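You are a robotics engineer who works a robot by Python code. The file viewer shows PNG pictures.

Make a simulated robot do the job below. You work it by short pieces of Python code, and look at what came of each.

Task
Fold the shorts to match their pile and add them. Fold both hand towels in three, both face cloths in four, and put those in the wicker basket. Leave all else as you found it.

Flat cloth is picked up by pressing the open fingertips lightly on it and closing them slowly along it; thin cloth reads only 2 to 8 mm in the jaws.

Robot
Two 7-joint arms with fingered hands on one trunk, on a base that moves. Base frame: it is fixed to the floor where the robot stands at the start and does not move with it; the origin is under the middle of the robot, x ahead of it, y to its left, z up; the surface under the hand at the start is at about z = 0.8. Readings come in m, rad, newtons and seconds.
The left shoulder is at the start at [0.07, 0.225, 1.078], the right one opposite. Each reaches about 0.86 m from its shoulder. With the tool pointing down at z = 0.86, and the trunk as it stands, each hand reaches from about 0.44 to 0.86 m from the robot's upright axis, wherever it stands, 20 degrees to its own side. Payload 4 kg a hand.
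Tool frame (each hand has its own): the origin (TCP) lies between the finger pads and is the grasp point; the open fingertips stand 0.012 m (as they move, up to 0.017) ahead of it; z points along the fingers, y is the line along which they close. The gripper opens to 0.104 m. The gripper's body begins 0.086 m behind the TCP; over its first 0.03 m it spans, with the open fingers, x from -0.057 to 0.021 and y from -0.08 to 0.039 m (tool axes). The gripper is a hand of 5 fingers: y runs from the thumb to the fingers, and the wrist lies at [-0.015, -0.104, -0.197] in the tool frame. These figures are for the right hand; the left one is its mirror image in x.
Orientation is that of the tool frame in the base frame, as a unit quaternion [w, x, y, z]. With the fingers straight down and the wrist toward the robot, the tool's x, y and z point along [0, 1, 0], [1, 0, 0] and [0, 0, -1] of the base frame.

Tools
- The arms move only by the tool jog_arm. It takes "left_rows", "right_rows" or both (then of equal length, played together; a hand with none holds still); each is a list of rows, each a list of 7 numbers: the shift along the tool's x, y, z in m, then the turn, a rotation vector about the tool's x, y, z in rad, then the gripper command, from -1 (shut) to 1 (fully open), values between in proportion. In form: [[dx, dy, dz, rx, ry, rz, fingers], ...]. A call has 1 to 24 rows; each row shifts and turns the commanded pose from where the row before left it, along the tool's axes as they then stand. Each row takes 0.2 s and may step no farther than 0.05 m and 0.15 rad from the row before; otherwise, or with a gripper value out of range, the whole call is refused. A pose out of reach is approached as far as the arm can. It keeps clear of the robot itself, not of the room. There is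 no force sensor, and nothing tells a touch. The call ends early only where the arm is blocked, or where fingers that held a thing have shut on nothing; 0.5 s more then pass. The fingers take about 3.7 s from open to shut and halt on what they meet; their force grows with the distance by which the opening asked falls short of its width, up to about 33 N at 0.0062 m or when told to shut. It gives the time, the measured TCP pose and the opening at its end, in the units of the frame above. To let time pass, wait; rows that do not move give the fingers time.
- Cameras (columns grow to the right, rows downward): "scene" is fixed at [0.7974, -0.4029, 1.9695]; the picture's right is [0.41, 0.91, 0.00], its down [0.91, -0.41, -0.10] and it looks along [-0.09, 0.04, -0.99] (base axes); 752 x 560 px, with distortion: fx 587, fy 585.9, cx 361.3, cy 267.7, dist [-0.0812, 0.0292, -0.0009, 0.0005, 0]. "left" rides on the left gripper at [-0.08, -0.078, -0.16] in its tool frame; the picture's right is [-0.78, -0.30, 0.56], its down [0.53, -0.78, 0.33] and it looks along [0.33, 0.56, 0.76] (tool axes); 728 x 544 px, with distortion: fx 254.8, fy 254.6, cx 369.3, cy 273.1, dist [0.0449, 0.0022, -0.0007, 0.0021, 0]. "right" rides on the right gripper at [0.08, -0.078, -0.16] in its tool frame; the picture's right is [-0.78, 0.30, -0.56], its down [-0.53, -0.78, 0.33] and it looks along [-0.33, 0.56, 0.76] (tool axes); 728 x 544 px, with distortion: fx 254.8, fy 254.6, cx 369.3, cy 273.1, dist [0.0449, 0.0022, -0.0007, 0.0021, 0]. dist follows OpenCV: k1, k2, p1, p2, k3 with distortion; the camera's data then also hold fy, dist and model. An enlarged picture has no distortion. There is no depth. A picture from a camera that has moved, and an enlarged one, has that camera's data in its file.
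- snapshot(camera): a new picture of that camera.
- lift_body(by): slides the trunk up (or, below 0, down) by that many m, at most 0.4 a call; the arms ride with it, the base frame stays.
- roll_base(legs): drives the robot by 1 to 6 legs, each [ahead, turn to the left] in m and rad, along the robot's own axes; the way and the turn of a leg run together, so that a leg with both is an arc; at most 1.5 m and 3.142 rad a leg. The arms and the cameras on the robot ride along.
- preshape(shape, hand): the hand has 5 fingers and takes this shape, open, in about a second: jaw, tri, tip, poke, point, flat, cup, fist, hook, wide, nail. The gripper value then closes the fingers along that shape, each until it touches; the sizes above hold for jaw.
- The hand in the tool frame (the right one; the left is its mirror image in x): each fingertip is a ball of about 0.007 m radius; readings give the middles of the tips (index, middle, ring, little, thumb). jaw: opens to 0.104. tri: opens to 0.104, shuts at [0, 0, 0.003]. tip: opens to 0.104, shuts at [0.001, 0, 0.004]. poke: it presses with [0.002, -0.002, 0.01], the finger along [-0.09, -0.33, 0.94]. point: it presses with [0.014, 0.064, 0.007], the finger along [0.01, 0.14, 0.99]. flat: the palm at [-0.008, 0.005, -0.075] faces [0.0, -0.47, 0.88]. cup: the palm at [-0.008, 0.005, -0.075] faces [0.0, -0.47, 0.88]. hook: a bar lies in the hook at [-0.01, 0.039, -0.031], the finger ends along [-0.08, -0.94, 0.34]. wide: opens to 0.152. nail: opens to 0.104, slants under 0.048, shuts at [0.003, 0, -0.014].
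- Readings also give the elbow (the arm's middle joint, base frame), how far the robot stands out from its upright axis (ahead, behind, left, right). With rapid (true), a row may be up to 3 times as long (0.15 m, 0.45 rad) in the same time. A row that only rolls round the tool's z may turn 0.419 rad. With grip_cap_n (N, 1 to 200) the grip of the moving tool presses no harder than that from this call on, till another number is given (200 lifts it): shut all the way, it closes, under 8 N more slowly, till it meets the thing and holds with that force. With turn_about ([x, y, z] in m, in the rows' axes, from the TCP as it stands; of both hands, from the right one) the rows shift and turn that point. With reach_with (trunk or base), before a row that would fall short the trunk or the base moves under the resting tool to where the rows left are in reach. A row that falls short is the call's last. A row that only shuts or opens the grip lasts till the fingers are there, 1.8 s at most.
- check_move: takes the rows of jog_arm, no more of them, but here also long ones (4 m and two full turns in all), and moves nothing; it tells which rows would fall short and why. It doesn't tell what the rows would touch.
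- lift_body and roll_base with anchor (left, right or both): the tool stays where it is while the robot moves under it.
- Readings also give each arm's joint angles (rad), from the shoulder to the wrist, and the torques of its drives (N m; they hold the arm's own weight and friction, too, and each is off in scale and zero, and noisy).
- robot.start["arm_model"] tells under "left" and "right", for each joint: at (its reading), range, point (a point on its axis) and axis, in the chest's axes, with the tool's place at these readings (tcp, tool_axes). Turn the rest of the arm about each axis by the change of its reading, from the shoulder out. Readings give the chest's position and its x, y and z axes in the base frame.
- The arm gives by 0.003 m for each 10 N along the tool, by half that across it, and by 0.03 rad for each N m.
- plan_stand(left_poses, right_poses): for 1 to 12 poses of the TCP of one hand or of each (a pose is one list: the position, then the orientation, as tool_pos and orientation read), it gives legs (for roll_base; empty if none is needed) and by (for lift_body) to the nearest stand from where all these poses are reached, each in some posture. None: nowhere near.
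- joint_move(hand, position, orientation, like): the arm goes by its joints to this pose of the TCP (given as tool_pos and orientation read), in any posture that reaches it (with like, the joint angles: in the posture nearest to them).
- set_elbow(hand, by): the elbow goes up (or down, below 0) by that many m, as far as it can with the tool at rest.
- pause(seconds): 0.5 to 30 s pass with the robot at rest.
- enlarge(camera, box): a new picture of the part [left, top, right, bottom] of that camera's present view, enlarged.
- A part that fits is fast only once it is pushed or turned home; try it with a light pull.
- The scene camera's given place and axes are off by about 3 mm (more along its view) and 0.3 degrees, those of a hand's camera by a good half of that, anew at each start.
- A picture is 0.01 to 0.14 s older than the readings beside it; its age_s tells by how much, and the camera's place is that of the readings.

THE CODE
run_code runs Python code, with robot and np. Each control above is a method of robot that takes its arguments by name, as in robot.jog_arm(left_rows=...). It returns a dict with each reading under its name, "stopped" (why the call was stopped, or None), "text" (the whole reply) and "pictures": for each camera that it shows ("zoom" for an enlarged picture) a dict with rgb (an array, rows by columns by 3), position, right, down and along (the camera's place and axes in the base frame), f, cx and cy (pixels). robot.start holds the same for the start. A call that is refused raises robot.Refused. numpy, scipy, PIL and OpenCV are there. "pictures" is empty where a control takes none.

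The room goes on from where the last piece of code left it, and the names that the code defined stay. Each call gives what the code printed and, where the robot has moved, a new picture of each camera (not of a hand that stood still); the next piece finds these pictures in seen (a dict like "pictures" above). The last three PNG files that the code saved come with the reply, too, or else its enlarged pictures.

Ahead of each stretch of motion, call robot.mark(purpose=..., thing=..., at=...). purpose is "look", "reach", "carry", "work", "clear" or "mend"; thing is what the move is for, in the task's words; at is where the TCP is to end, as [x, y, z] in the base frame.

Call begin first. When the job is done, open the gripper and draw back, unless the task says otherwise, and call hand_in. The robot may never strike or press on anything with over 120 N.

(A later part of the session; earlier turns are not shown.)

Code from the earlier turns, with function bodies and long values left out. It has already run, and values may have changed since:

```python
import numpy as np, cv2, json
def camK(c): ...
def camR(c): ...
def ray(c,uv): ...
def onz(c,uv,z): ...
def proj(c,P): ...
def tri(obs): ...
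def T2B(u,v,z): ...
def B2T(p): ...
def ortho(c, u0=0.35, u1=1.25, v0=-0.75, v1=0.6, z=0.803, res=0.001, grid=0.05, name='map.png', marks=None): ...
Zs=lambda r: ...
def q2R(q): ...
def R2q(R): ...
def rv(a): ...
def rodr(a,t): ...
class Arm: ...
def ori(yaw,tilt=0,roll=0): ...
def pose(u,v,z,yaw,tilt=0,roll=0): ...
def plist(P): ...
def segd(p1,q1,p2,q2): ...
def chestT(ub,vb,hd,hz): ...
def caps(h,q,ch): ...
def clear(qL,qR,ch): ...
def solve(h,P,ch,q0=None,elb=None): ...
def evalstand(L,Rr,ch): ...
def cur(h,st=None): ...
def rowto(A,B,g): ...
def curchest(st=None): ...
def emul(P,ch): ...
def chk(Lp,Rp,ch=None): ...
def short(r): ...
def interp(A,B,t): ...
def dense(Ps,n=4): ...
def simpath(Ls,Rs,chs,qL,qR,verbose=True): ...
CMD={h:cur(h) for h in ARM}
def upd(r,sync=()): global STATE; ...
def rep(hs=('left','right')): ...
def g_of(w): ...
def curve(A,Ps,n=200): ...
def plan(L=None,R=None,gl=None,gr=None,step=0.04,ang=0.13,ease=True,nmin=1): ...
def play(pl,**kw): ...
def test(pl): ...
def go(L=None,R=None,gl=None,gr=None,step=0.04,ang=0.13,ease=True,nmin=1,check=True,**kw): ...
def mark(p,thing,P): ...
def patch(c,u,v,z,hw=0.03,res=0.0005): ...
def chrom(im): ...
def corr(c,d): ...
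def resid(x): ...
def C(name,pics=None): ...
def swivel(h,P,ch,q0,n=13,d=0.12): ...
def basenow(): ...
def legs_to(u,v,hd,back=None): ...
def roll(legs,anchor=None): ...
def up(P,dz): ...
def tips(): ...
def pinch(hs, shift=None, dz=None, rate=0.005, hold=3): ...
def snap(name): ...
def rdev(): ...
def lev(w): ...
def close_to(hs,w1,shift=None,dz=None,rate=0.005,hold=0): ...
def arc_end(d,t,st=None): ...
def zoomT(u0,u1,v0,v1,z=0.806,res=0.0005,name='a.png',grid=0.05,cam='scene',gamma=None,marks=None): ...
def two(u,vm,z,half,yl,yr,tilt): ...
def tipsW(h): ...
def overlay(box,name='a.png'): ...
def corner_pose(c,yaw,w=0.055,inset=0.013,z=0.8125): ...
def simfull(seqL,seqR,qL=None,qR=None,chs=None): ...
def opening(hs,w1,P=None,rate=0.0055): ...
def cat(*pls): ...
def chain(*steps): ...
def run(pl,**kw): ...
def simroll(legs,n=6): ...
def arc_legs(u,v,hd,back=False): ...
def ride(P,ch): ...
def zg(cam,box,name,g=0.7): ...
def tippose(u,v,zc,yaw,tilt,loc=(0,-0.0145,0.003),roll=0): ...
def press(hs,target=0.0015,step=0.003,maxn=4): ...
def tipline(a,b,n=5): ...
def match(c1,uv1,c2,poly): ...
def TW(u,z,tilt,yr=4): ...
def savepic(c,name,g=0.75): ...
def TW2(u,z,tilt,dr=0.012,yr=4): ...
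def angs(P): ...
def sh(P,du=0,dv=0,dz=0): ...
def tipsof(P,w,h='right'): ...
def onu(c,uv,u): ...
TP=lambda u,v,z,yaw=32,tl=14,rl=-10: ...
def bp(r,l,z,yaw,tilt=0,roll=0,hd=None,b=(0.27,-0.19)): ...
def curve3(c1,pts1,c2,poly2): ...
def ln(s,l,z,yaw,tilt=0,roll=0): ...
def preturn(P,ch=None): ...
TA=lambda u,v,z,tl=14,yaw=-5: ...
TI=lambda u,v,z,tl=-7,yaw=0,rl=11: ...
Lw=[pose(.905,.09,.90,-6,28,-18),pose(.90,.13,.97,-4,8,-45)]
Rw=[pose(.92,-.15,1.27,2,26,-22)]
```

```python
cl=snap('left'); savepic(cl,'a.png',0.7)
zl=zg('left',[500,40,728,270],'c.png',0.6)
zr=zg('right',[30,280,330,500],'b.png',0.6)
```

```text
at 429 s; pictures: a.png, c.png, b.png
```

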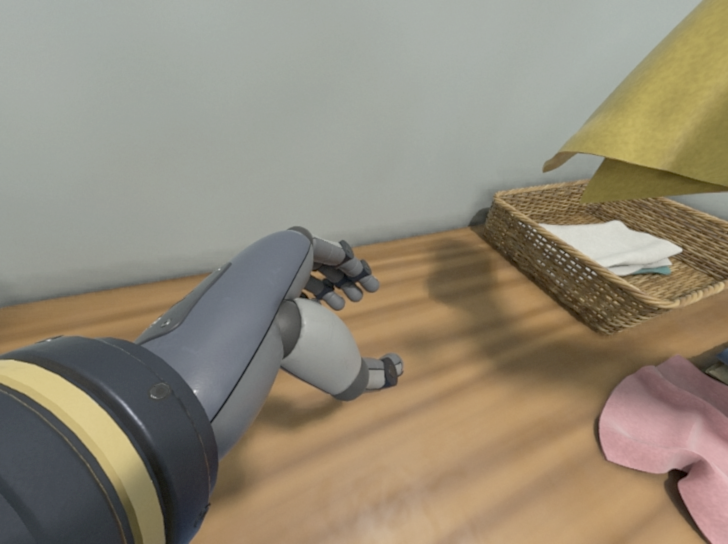

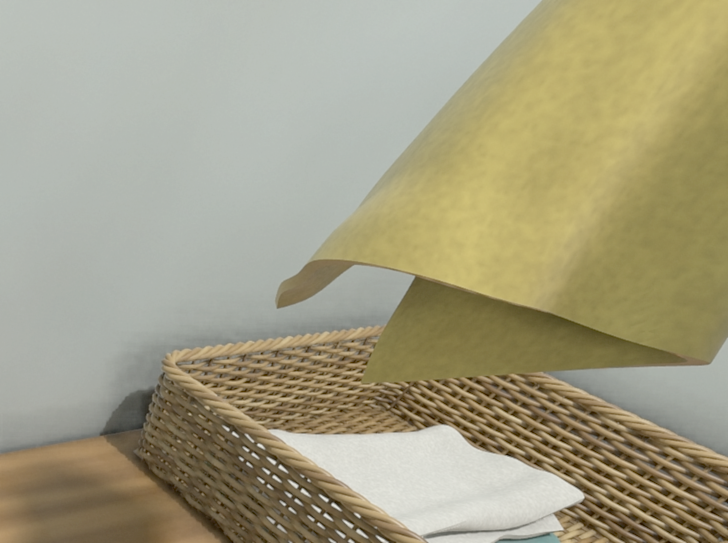

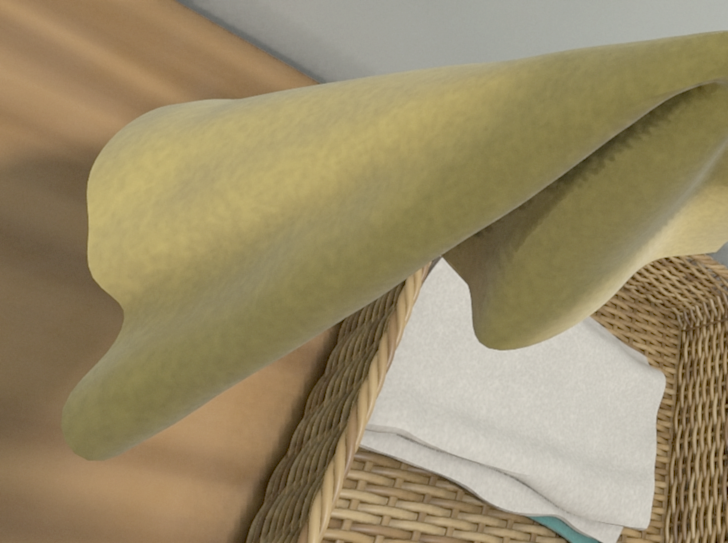

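```python
zs=zg('scene',[330,310,440,400],'a.png',0.6)
ptsL=[(278,306),(312,262),(352,262),(415,276),(480,294),(550,313),(620,336),(680,354),(712,362),(640,366),(540,371),(450,378),(361,382)]
polyR=[(240,98),(195,100),(155,110),(120,133),(95,165),(87,195),(88,260),(100,287),(120,302),(124,325),(110,352),(80,385),(63,420),(68,445),(90,460)]
for o in curve3(zl,ptsL[1:9],zr,polyR): print(o)
Pp=cur('right')[0]
# rays against the expected distance from the pinch
for uv in ptsL:
    o,d=ray(zl,uv); ts=np.linspace(0.2,0.5,301); D=np.array([np.linalg.norm(o+d*t-Pp) for t in ts]); i=D.argmin(); print(uv,'min dist',D[i].round(3),B2T(o+d*ts[i]).round(3))
```

```text
([0.961, -0.063, 1.061], 0.0, [177.0, 105.0])
([0.944, -0.057, 1.067], 0.0, [130.0, 127.0])
([0.924, -0.058, 1.07], 0.0, [91.0, 179.0])
([0.909, -0.068, 1.071], 0.0001, [88.0, 238.0])
([0.896, -0.086, 1.069], 0.0, [121.0, 307.0])
([0.879, -0.09, 1.069], 0.0, [90.0, 374.0])
([0.866, -0.093, 1.07], 0.0, [65.0, 431.0])
([0.861, -0.103, 1.069], 0.0001, [90.0, 460.0])
(278, 306) min dist 0.247 [ 0.958 -0.053  1.046]
(312, 262) min dist 0.23 [ 0.965 -0.069  1.059]
(352, 262) min dist 0.223 [ 0.957 -0.08   1.062]
(415, 276) min dist 0.216 [ 0.941 -0.093  1.063]
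(480, 294) min dist 0.212 [ 0.923 -0.104  1.063]
(550, 313) min dist 0.21 [ 0.905 -0.112  1.063]
(620, 336) min dist 0.211 [ 0.886 -0.117  1.064]
(680, 354) min dist 0.213 [ 0.871 -0.119  1.065]
(712, 362) min dist 0.214 [ 0.865 -0.121  1.066]
(640, 366) min dist 0.218 [ 0.875 -0.114  1.059]
(540, 371) min dist 0.227 [ 0.891 -0.101  1.05 ]
(450, 378) min dist 0.238 [ 0.906 -0.085  1.041]
(361, 382) min dist 0.251 [ 0.92  -0.064  1.033]
at 429 s; pictures: a.png
```

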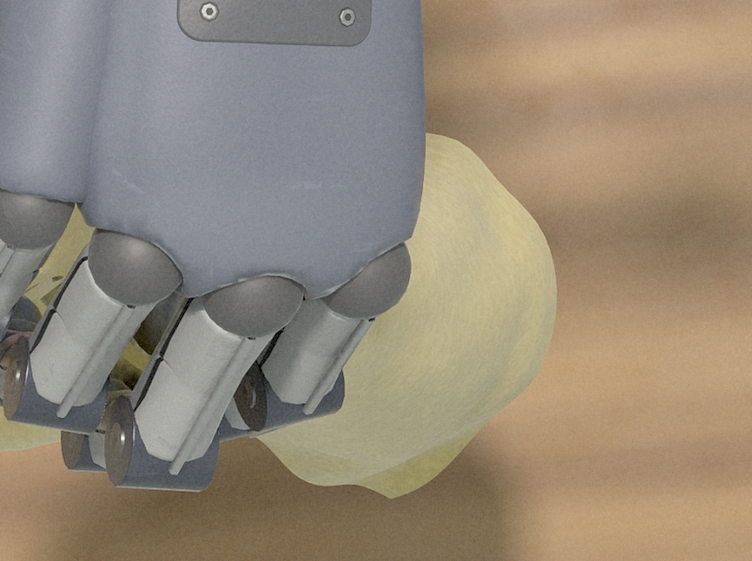

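```python
p,e=tri([(zl,(278,306)),(zs,(391,497))]); print('D',B2T(p).round(3),e); Dp=B2T(p)
for o in curve3(zl,[(281,284),(296,274),(312,262)],zs,[(391,497),(430,480),(480,430),(520,385),(550,340),(557,290)]): print('e1',o)
for o in curve3(zl,[(295,302),(320,290),(350,268)],zs,[(391,497),(360,486),(320,485),(295,473),(255,437)]): print('e2',o)
o,d=ray(zl,(361,382))
for t in np.arange(0.30,0.42,0.02): q=o+d*t; print('A?',B2T(q).round(3),np.linalg.norm(q-Pp).round(3),np.linalg.norm(B2T(q)-np.array([0.861,-0.103,1.069])).round(3))
```

```text
D [ 0.99  -0.101  1.03 ] [0.0016, 0.0016]
e1 ([0.988, -0.095, 1.04], 0.0, [411.0, 488.0])
e1 ([0.97, -0.072, 1.053], 0.0, [497.0, 410.0])
e1 ([0.962, -0.065, 1.06], 0.0, [524.0, 379.0])
e2 ([0.987, -0.11, 1.032], 0.0, [352.0, 486.0])
e2 ([0.985, -0.118, 1.038], 0.0, [317.0, 483.0])
e2 ([0.981, -0.123, 1.049], 0.0, [298.0, 475.0])
A? [ 0.92  -0.064  1.033] 0.251 0.079
A? [ 0.928 -0.081  1.027] 0.252 0.082
A? [ 0.936 -0.098  1.021] 0.255 0.089
A? [ 0.944 -0.116  1.014] 0.259 0.1
A? [ 0.952 -0.133  1.008] 0.264 0.113
A? [ 0.96  -0.15   1.002] 0.271 0.128
at 429 s; pictures: none, as the robot has not moved
```

```python
for yaw,tl,rl in((10,34,-105),(8,30,-98),(5,25,-92)):
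    PD=pose(.9765,-.103,1.049,yaw,tl,rl); pre=(PD[0]-0.08*PD[1][:,2],PD[1])
    print(yaw,tl,rl,tipsof(PD,0.032,'left'),B2T(pre[0]).round(3),B2T(PD[1][:,2]).round(2))
    simfull([pre,PD],[CMD['right']]*2); print(test(plan([pre,PD],None)))
```

```text
10 34 -105 {'thumb': [0.957, -0.109, 1.036], 'index': [0.992, -0.103, 1.068], 'mid': [1.002, -0.105, 1.054], 'ring': [1.012, -0.104, 1.04], 'cam': [0.863, 0.055, 1.035], 'wrist': [0.895, 0.072, 0.937]} [ 0.974 -0.025  1.032] [ 0.03 -0.98  0.21]
0 err 0.0 arm/wall/body [0.25 0.13 0.2 ] eL [0.48 0.33 1.1 ] eR [ 0.59 -0.35  1.3 ] [ 0.9  1.3 -1.   1.5  2.2 -0.7 -0. ] [ 2.1 -0.3 -1.5  0.9  0.9 -1.5  0.9]
1 err 0.0 arm/wall/body [0.26 0.14 0.2 ] eL [0.58 0.16 0.93] eR [ 0.59 -0.35  1.3 ] [ 0.7  0.5 -0.3  0.9  2.8 -1.  -0.8] [ 2.1 -0.3 -1.5  0.9  0.9 -1.5  0.9]
2 err 0.0 arm/wall/body [0.21 0.22 0.2 ] eL [0.59 0.13 0.92] eR [ 0.59 -0.35  1.3 ] [ 0.7  0.4 -0.4  1.1  2.8 -0.8 -0.8] [ 2.1 -0.3 -1.5  0.9  0.9 -1.5  0.9]
[]
8 30 -98 {'thumb': [0.956, -0.109, 1.037], 'index': [0.993, -0.104, 1.066], 'mid': [1.002, -0.105, 1.052], 'ring': [1.011, -0.102, 1.037], 'cam': [0.858, 0.052, 1.059], 'wrist': [0.881, 0.079, 0.96]} [ 0.971 -0.024  1.039] [ 0.07 -0.99  0.12]
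0 err 0.0 arm/wall/body [0.25 0.13 0.2 ] eL [0.48 0.33 1.1 ] eR [ 0.59 -0.35  1.3 ] [ 0.9  1.3 -1.   1.5  2.2 -0.7 -0. ] [ 2.1 -0.3 -1.5  0.9  0.9 -1.5  0.9]
1 err 0.0 arm/wall/body [0.25 0.14 0.2 ] eL [0.57 0.19 0.94] eR [ 0.59 -0.35  1.3 ] [ 0.7  0.6 -0.4  1.1  2.8 -0.8 -0.7] [ 2.1 -0.3 -1.5  0.9  0.9 -1.5  0.9]
2 err 0.0 arm/wall/body [0.21 0.22 0.2 ] eL [0.58 0.16 0.93] eR [ 0.59 -0.35  1.3 ] [ 0.7  0.5 -0.5  1.2  2.8 -0.6 -0.7] [ 2.1 -0.3 -1.5  0.9  0.9 -1.5  0.9]
[]
5 25 -92 {'thumb': [0.955, -0.108, 1.039], 'index': [0.995, -0.105, 1.064], 'mid': [1.002, -0.105, 1.049], 'ring': [1.01, -0.101, 1.034], 'cam': [0.861, 0.05, 1.083], 'wrist': [0.875, 0.085, 0.985]} [ 0.971 -0.023  1.046] [ 0.07 -1.    0.03]
0 err 0.0 arm/wall/body [0.25 0.13 0.2 ] eL [0.48 0.33 1.1 ] eR [ 0.59 -0.35  1.3 ] [ 0.9  1.3 -1.   1.5  2.2 -0.7 -0. ] [ 2.1 -0.3 -1.5  0.9  0.9 -1.5  0.9]
1 err 0.0 arm/wall/body [0.24 0.14 0.2 ] eL [0.56 0.22 0.97] eR [ 0.59 -0.35  1.3 ] [ 0.7  0.8 -0.5  1.2  2.8 -0.7 -0.6] [ 2.1 -0.3 -1.5  0.9  0.9 -1.5  0.9]
2 err 0.0 arm/wall/body [0.21 0.22 0.2 ] eL [0.58 0.19 0.96] eR [ 0.59 -0.35  1.3 ] [ 0.8  0.7 -0.6  1.3  2.8 -0.5 -0.6] [ 2.1 -0.3 -1.5  0.9  0.9 -1.5  0.9]
[]
at 429 s; pictures: scene
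```

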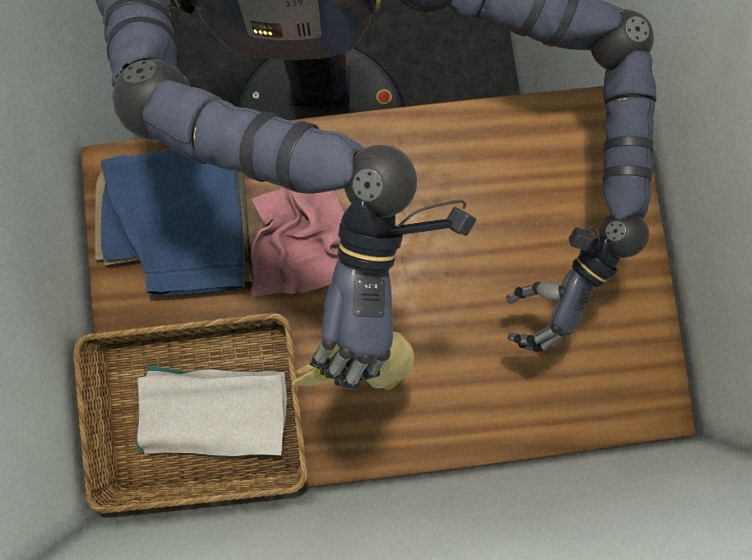

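```python
PD=pose(.9765,-.102,1.050,8,31,-101); pre=(PD[0]-0.075*PD[1][:,2],PD[1])
mark('reach','yellow face cloth',PD)
go(L=[pre,PD],gl=[g_of(0.034),g_of(0.034)],step=[0.035,0.018])
rep(('left',))
zl=zg('left',[280,200,500,420],'c.png',0.7)
zs=zg('scene',[340,300,470,410],'a.png',0.6)
```

```text
left T [ 0.9763 -0.1023  1.0494] dev [-0.2 -0.3 -0.6] 0.003 w 0.035 elb [0.58 0.1  0.91] q [ 0.66  0.34 -0.16  1.14  2.39 -0.8  -0.52]
base [ 0.266 -0.19 ] -7.1 chest 1.141 t 431.7
at 433 s; pictures: scene, left, c.png, a.png
```

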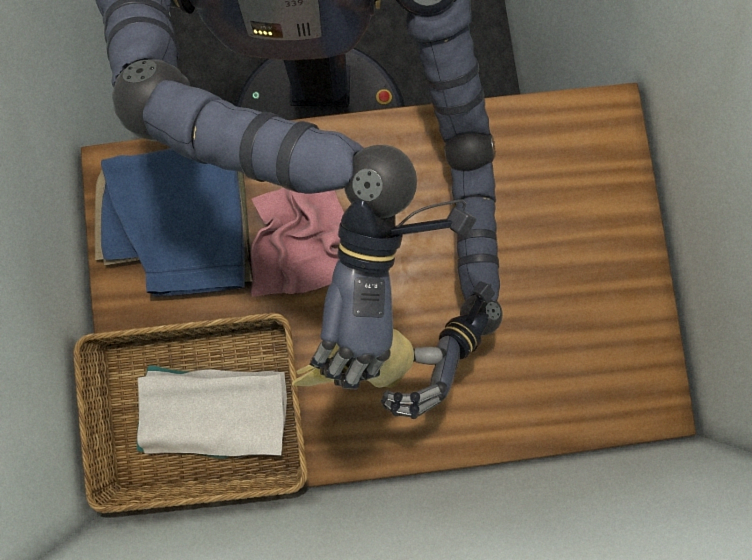

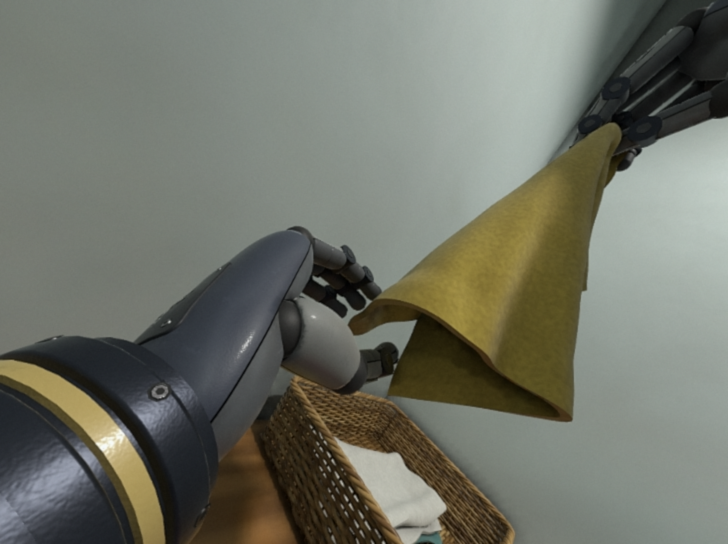

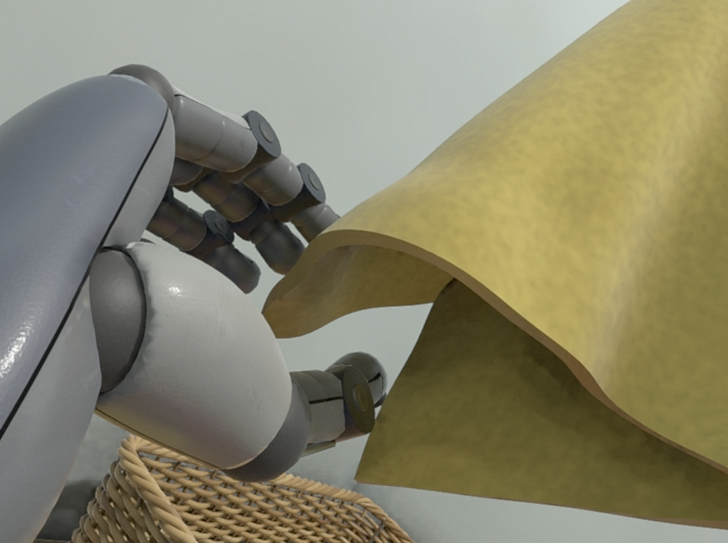

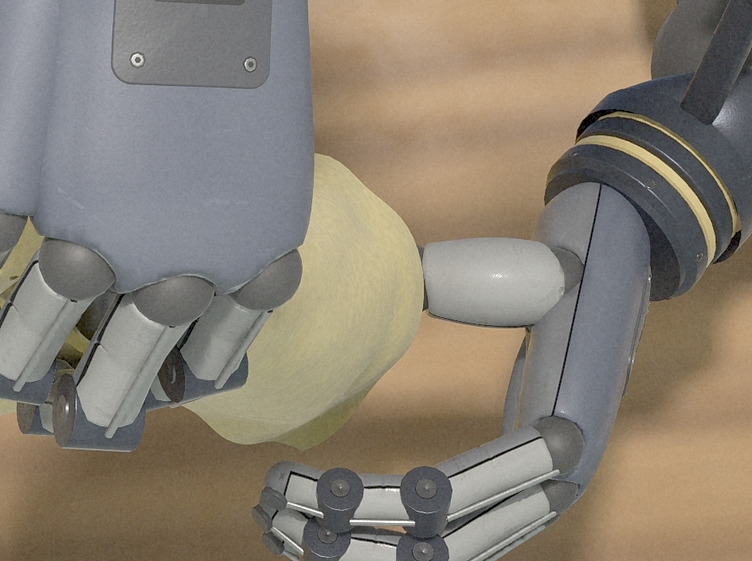

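```python
play({'left':[(CMD['left'],-1.0)]*2}); tips()
Lw=[pose(.965,-.03,1.12,4,28,-75),pose(.94,.035,1.22,-5,25,-40)]
Rw=[pose(.92,-.175,1.21,2,24,-8),pose(.91,-.15,1.12,2,14,12)]
simfull(Lw,Rw); print([round(float(np.linalg.norm(a[0]-b[0])),3) for a,b in zip([CMD['left']]+Lw,[CMD['right']]+Rw)])
mark('mend','yellow face cloth',Lw[-1])
go(L=Lw,R=Rw,step=0.03,ang=0.12)
run(chain(lambda:opening(('right',),0.036),lambda:plan(None,[pose(.90,-.175,1.09,-5,6,35)],step=0.03)))
rep()
```

```text
left [[-0.0055, 0.0028, 0.0035], [0.0098, -0.0003, 0.0034], [0.0283, 0.0001, 0.0002], [-0.0007, -0.0091, 0.0021]] [12.61, 2.52, 3.03, 8.3, 0.65, -0.13, -0.11]
right [[0.0115, 0.0163, 0.0048], [-0.0112, 0.0152, 0.0057], [-0.0273, 0.0053, 0.0], [0.002, 0.0073, -0.0034]] [11.51, 3.77, 3.46, -1.15, -1.32, 0.51, -0.07]
0 err 0.0 arm/wall/body [0.21 0.22 0.2 ] eL [0.58 0.11 0.91] eR [ 0.59 -0.35  1.3 ] [ 0.7  0.3 -0.2  1.1  2.4 -0.8 -0.5] [ 2.1 -0.3 -1.5  0.9  0.9 -1.5  0.9]
1 err 0.0 arm/wall/body [0.16 0.2  0.22] eL [0.56 0.25 1.  ] eR [ 0.61 -0.44  1.26] [ 0.8  0.9 -0.5  1.5  2.1 -0.5  0.1] [ 1.9 -0.  -1.4  1.2  0.9 -1.5  1.1]
2 err 0.0 arm/wall/body [0.14 0.16 0.26] eL [0.56 0.29 1.13] eR [ 0.63 -0.48  1.19] [ 1.4  1.1 -0.8  1.5  1.6 -0.9  0.5] [ 1.7  0.1 -1.3  1.4  0.9 -1.3  1.2]
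[0.232, 0.176, 0.212]
left T [0.9399 0.0343 1.2197] dev [-0.1 -0.7 -0.3] 0.004 w 0.0 elb [0.56 0.29 1.12] q [ 1.39  1.08 -0.78  1.52  1.63 -0.94  0.48]
right T [ 0.9001 -0.1757  1.0906] dev [ 0.1 -0.7  0.6] 0.004 w 0.0354 elb [ 0.61 -0.55  1.15] q [ 1.57  0.32 -1.29  1.54  1.02 -1.06  1.43]
base [ 0.266 -0.19 ] -7.1 chest 1.142 t 442.6
at 443 s; pictures: scene, right, left
```

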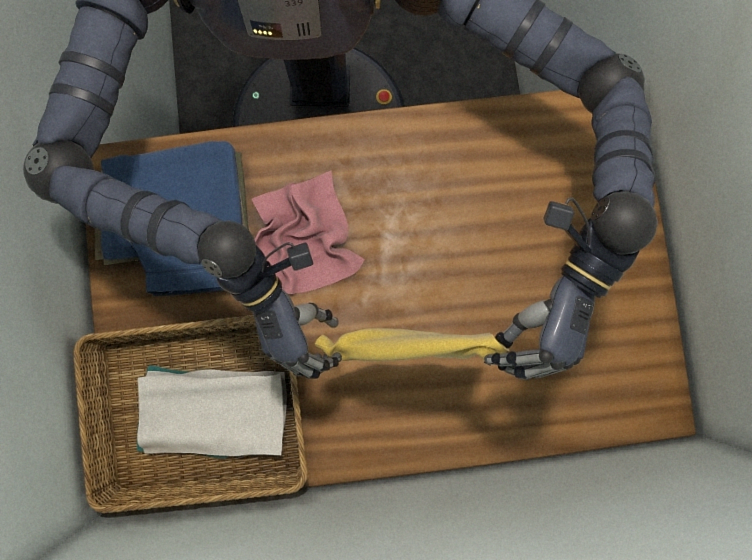

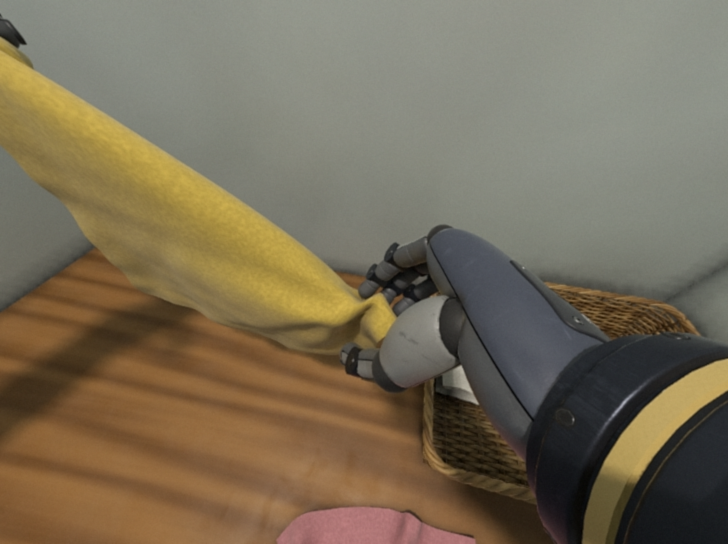

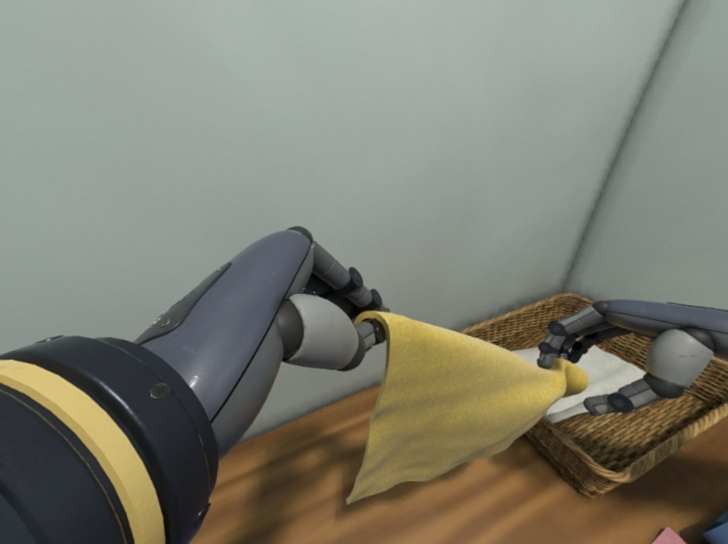

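```python
tips()
zr=zg('right',[310,240,450,380],'b.png',0.7)
zl=zg('left',[500,290,680,440],'c.png',0.7)
zs=zg('scene',[285,305,375,390],'a.png',0.7)
```

```text
left [[-0.0056, 0.0033, 0.005], [0.0097, -0.0019, 0.0033], [0.0276, -0.001, 0.0003], [-0.0006, -0.0066, 0.002]] [10.79, 1.57, 8.09, 1.09, 0.27, 0.84, -0.08]
right [[0.0065, 0.0243, 0.0037], [-0.0111, 0.0236, 0.0039], [-0.0281, 0.0249, -0.0011], [0.0004, -0.0263, 0.0024]] [12.47, 0.18, 6.54, 1.03, -0.68, 0.7, -0.14]
at 448 s; pictures: b.png, c.png, a.png
```

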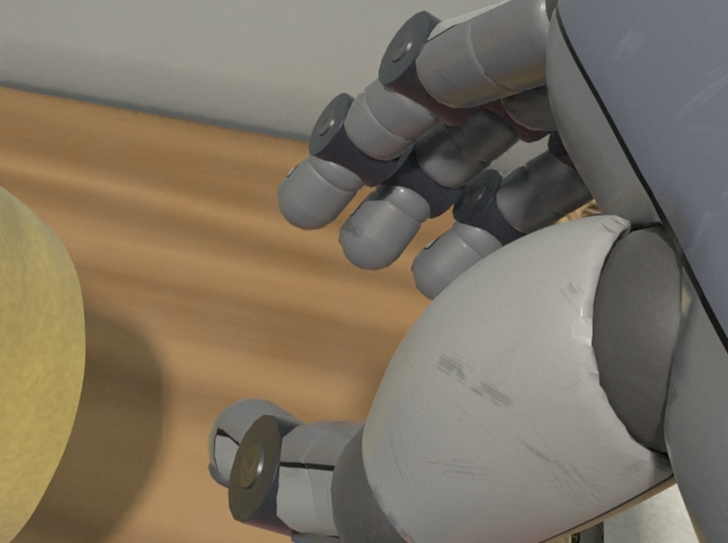

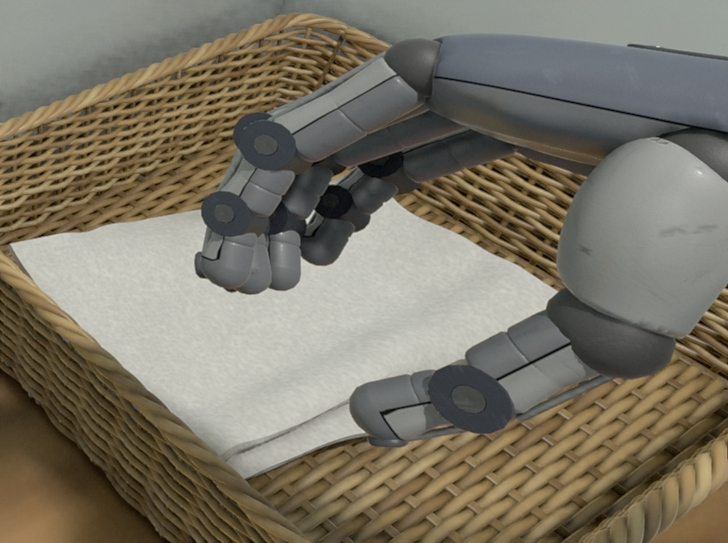

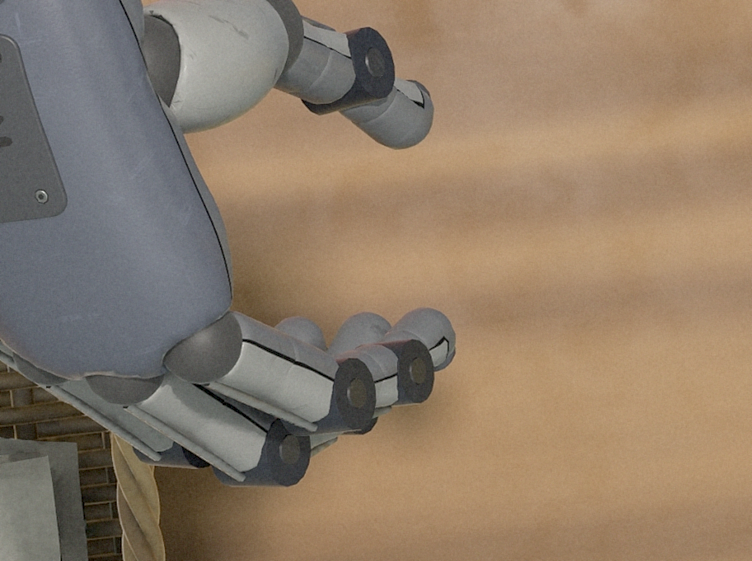

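```python
cl=snap('left'); savepic(cl,'c.png',0.7)
cr=snap('right'); savepic(cr,'b.png',0.7)
zs=zg('scene',[370,270,570,420],'a.png',0.7)
```

```text
at 452 s; pictures: c.png, b.png, a.png
```

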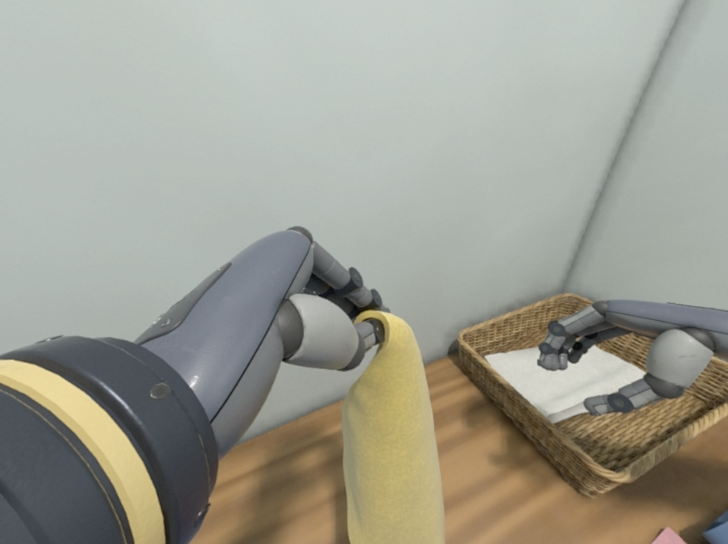

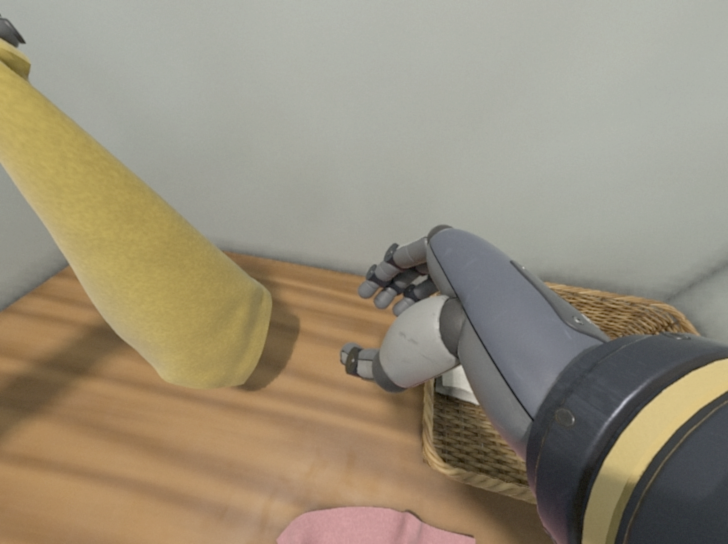

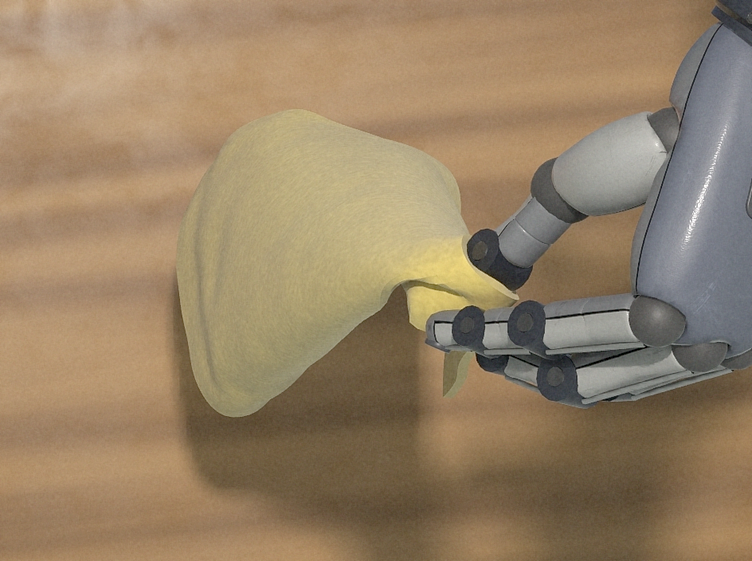

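```python
Lw=[pose(.92,.12,1.22,0,16,35)]
simfull(Lw,[CMD['right']])
mark('mend','yellow face cloth',Lw[-1])
go(L=Lw,step=0.03,ang=0.13)
rep()
```

```text
0 err 0.0 arm/wall/body [0.23 0.1  0.3 ] eL [0.56 0.29 1.13] eR [ 0.61 -0.54  1.15] [ 1.4  1.1 -0.8  1.5  1.6 -0.9  0.5] [ 1.6  0.3 -1.3  1.5  1.  -1.1  1.4]
1 err 0.0 arm/wall/body [0.11 0.1  0.3 ] eL [0.61 0.24 1.21] eR [ 0.61 -0.54  1.15] [ 1.8  0.9 -1.3  1.7  0.7 -1.8  0.5] [ 1.6  0.3 -1.3  1.5  1.  -1.1  1.4]
left T [0.9196 0.1189 1.22  ] dev [-0.4 -1.1  0. ] 0.005 w 0.0 elb [0.61 0.24 1.21] q [ 1.85  0.87 -1.27  1.66  0.7  -1.76  0.45]
right T [ 0.9003 -0.1758  1.0904] dev [ 0.3 -0.8  0.4] 0.004 w 0.0352 elb [ 0.61 -0.55  1.14] q [ 1.57  0.32 -1.29  1.53  1.03 -1.06  1.43]
base [ 0.266 -0.19 ] -7.1 chest 1.138 t 455.6
at 456 s; pictures: scene, left
```

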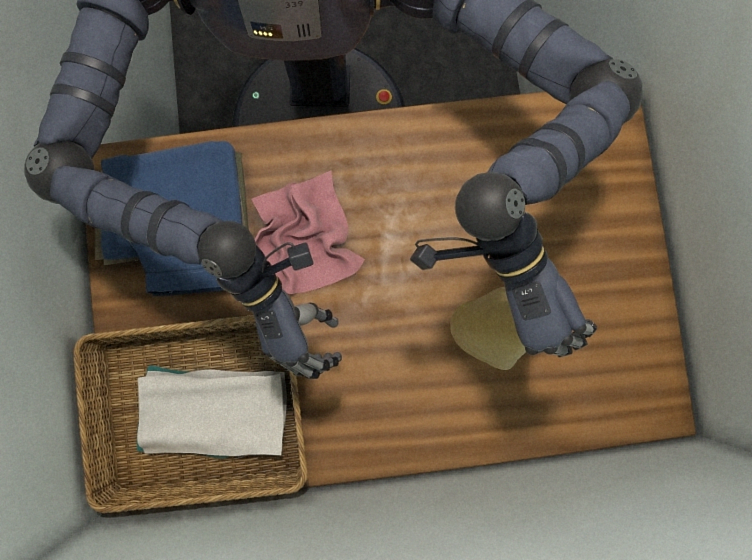

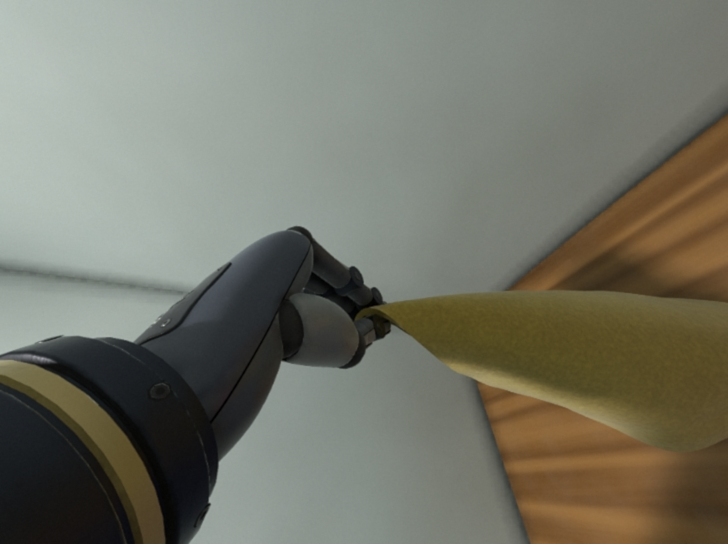

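```python
cl=snap('left'); savepic(cl,'c.png',0.6)
cr=snap('right'); savepic(cr,'b.png',0.7)
zs=zg('scene',[420,250,620,400],'a.png',0.7)
```

```text
at 461 s; pictures: c.png, b.png, a.png
```

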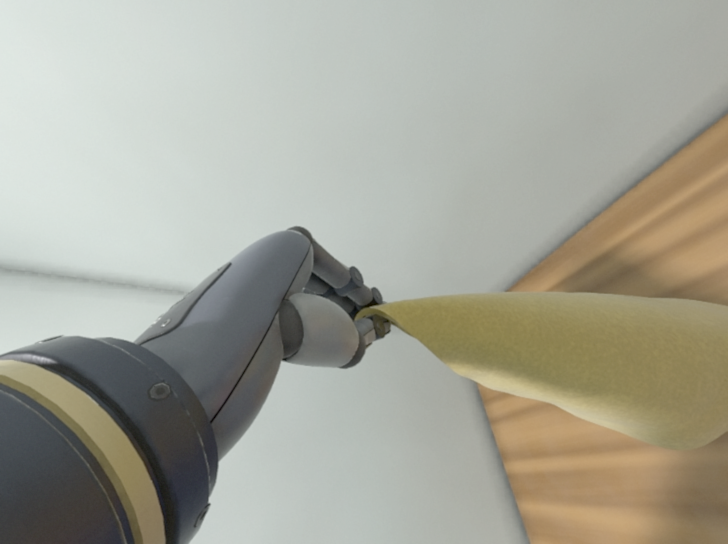

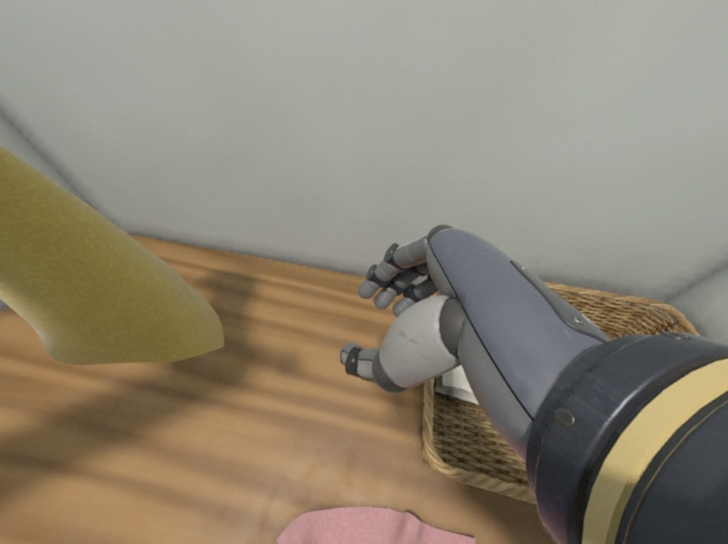

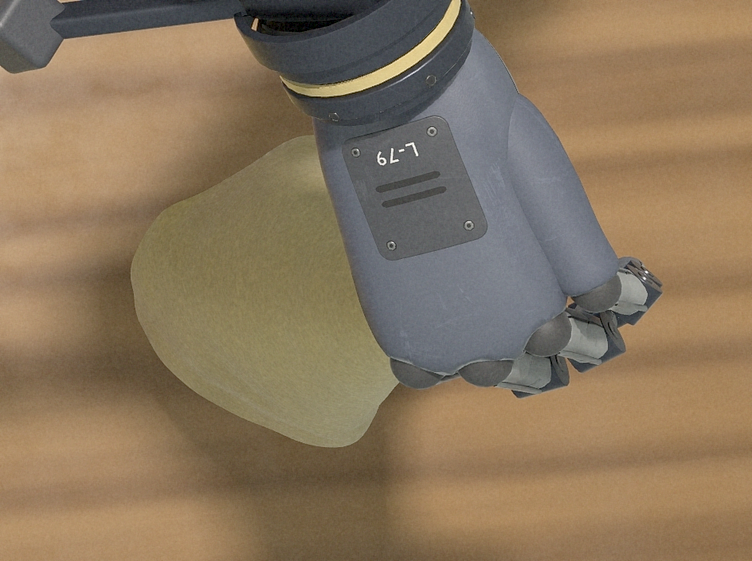

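```python
rep();tips()
zoomT(0.42,1.2,-0.7,0.52,res=0.0012,name='a.png',gamma=0.8)
savepic(snap('left'),'b.png');savepic(snap('right'),'c.png')
```

```text
left T [0.9196 0.1189 1.22  ] dev [-0.4 -1.1  0. ] 0.005 w 0.0 elb [0.61 0.24 1.21] q [ 1.85  0.87 -1.27  1.66  0.7  -1.76  0.45]
right T [ 0.9003 -0.1758  1.0904] dev [ 0.3 -0.8  0.4] 0.004 w 0.0352 elb [ 0.61 -0.55  1.14] q [ 1.57  0.32 -1.29  1.53  1.03 -1.06  1.43]
base [ 0.266 -0.19 ] -7.1 chest 1.138 t 455.6
left [[-0.0069, 0.0056, 0.0053], [0.0096, -0.0029, 0.0013], [0.0276, -0.001, 0.0003], [-0.0033, -0.0049, 0.0021]] [11.01, -2.08, 7.41, -0.85, -0.54, 0.41, -0.07]
right [[0.0065, 0.0243, 0.0037], [-0.0111, 0.0253, 0.004], [-0.0281, 0.0249, -0.0011], [0.0004, -0.0263, 0.0024]] [13.11, 0.19, 6.93, 1.14, -0.78, 0.9, -0.08]
at 466 s; pictures: a.png, b.png, c.png
```

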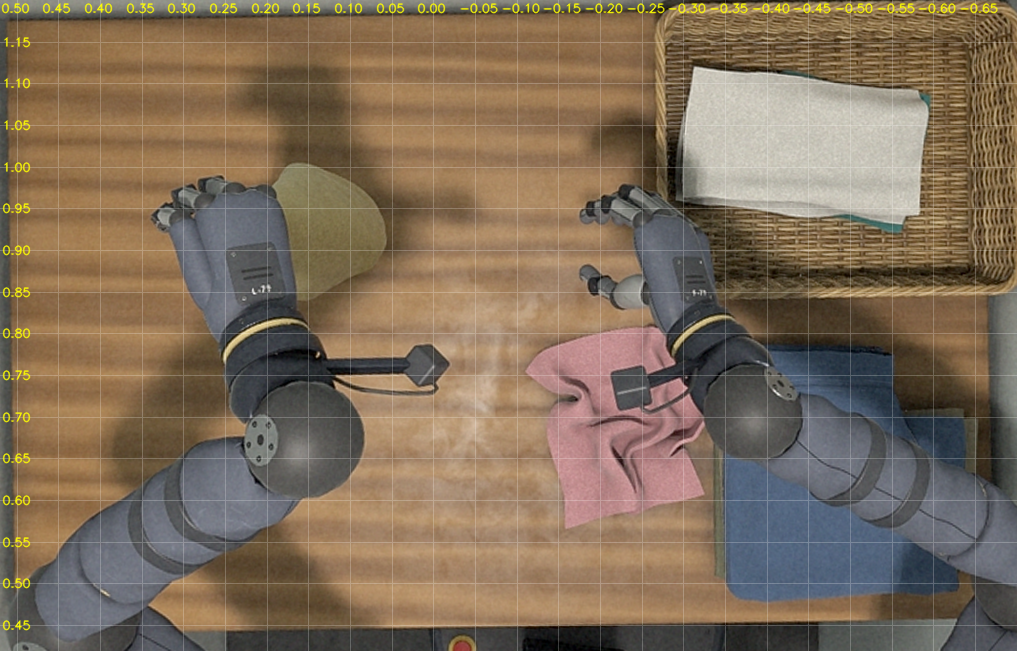

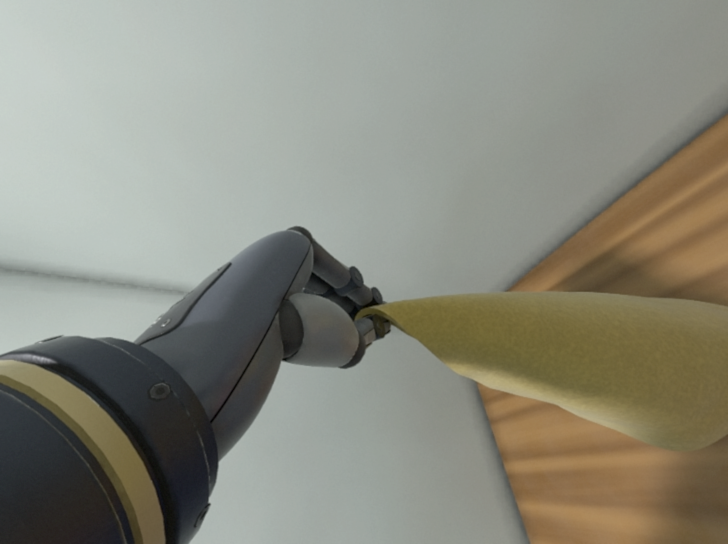

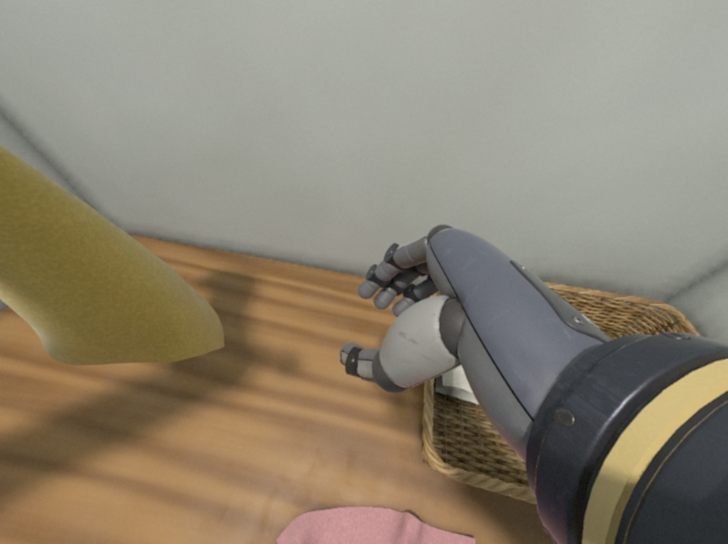

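```python
Lw=[pose(1.03,0.22,1.21,-30,16,35),pose(1.07,0.24,1.17,-45,16,35),pose(1.00,0.17,1.10,-45,16,35),pose(0.92,0.09,1.00,-45,14,35),pose(0.84,0.01,0.90,-45,10,38),pose(0.775,-0.055,0.835,-45,8,42)]
print(short(chk(Lw,None)))
simfull(Lw,[CMD['right']]*len(Lw))
print(tipsof(Lw[-1],0.0,'left'))
```

```text
every row is in reach
left fingertips at the last pose, as n
0 err 0.0 arm/wall/body [0.11 0.1  0.3 ] eL [0.61 0.24 1.21] eR [ 0.61 -0.54  1.14] [ 1.8  0.9 -1.3  1.7  0.7 -1.8  0.5] [ 1.6  0.3 -1.3  1.5  1.  -1.1  1.4]
1 err 0.0 arm/wall/body [0.15 0.1  0.3 ] eL [0.59 0.26 1.18] eR [ 0.61 -0.54  1.14] [ 1.8  1.  -1.2  1.1  1.1 -1.1 -0.4] [ 1.6  0.3 -1.3  1.5  1.  -1.1  1.4]
2 err 0.0 arm/wall/body [0.3 0.1 0.3] eL [0.61 0.24 1.18] eR [ 0.61 -0.54  1.14] [ 1.7  0.9 -1.1  0.8  1.5 -1.  -1. ] [ 1.6  0.3 -1.3  1.5  1.  -1.1  1.4]
3 err 0.0 arm/wall/body [0.29 0.1  0.3 ] eL [0.55 0.3  1.13] eR [ 0.61 -0.54  1.14] [ 1.5  1.2 -1.2  1.5  1.3 -0.8 -0.5] [ 1.6  0.3 -1.3  1.5  1.  -1.1  1.4]
4 err 0.0 arm/wall/body [0.2 0.1 0.3] eL [0.51 0.32 1.11] eR [ 0.61 -0.54  1.14] [ 1.3  1.3 -1.2  1.9  0.8 -0.8  0.1] [ 1.6  0.3 -1.3  1.5  1.  -1.1  1.4]
5 err 0.0 arm/wall/body [0.17 0.1  0.26] eL [0.53 0.3  1.07] eR [ 0.61 -0.54  1.14] [ 1.1  1.2 -1.3  2.2  0.3 -1.   0.5] [ 1.6  0.3 -1.3  1.5  1.  -1.1  1.4]
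6 err 0.0 arm/wall/body [0.18 0.1  0.18] eL [0.56 0.25 1.01] eR [ 0.61 -0.54  1.14] [ 0.9  0.9 -1.5  2.3 -0.1 -1.4  0.6] [ 1.6  0.3 -1.3  1.5  1.  -1.1  1.4]
{'thumb': [0.771, -0.048, 0.832], 'index': [0.779, -0.062, 0.829], 'mid': [0.787, -0.052, 0.84], 'ring': [0.793, -0.044, 0.855], 'cam': [0.596, -0.112, 0.889], 'wrist': [0.601, -0.052, 0.975]}
at 469 s; pictures: scene
```

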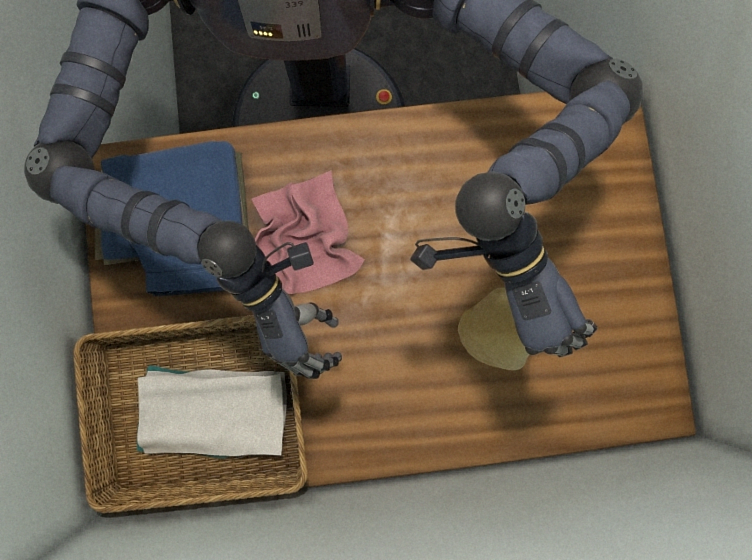

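```python
Lw[-1]=pose(0.775,-0.055,0.835,-45,8,36);Lw[-2]=pose(0.84,0.01,0.90,-45,10,36)
mark('mend','yellow face cloth',Lw[-1])
r=go(L=Lw[:4],step=0.03,ang=0.1)
rep()
zoomT(0.7,1.2,-0.2,0.4,res=0.0007,name='a.png',gamma=0.8)
savepic(snap('left'),'b.png');savepic(snap('right'),'c.png')
```

```text
left T [0.92   0.0888 0.9997] dev [-0.  -1.2 -0.3] 0.005 w 0.0 elb [0.51 0.32 1.11] q [ 1.27  1.28 -1.23  1.94  0.83 -0.78  0.11]
right T [ 0.9003 -0.176   1.0904] dev [ 0.3 -1.   0.4] 0.004 w 0.0352 elb [ 0.61 -0.55  1.15] q [ 1.57  0.32 -1.29  1.53  1.02 -1.06  1.43]
base [ 0.266 -0.19 ] -7.1 chest 1.14 t 473.3
at 475 s; pictures: scene, left, a.png, b.png, c.png
```

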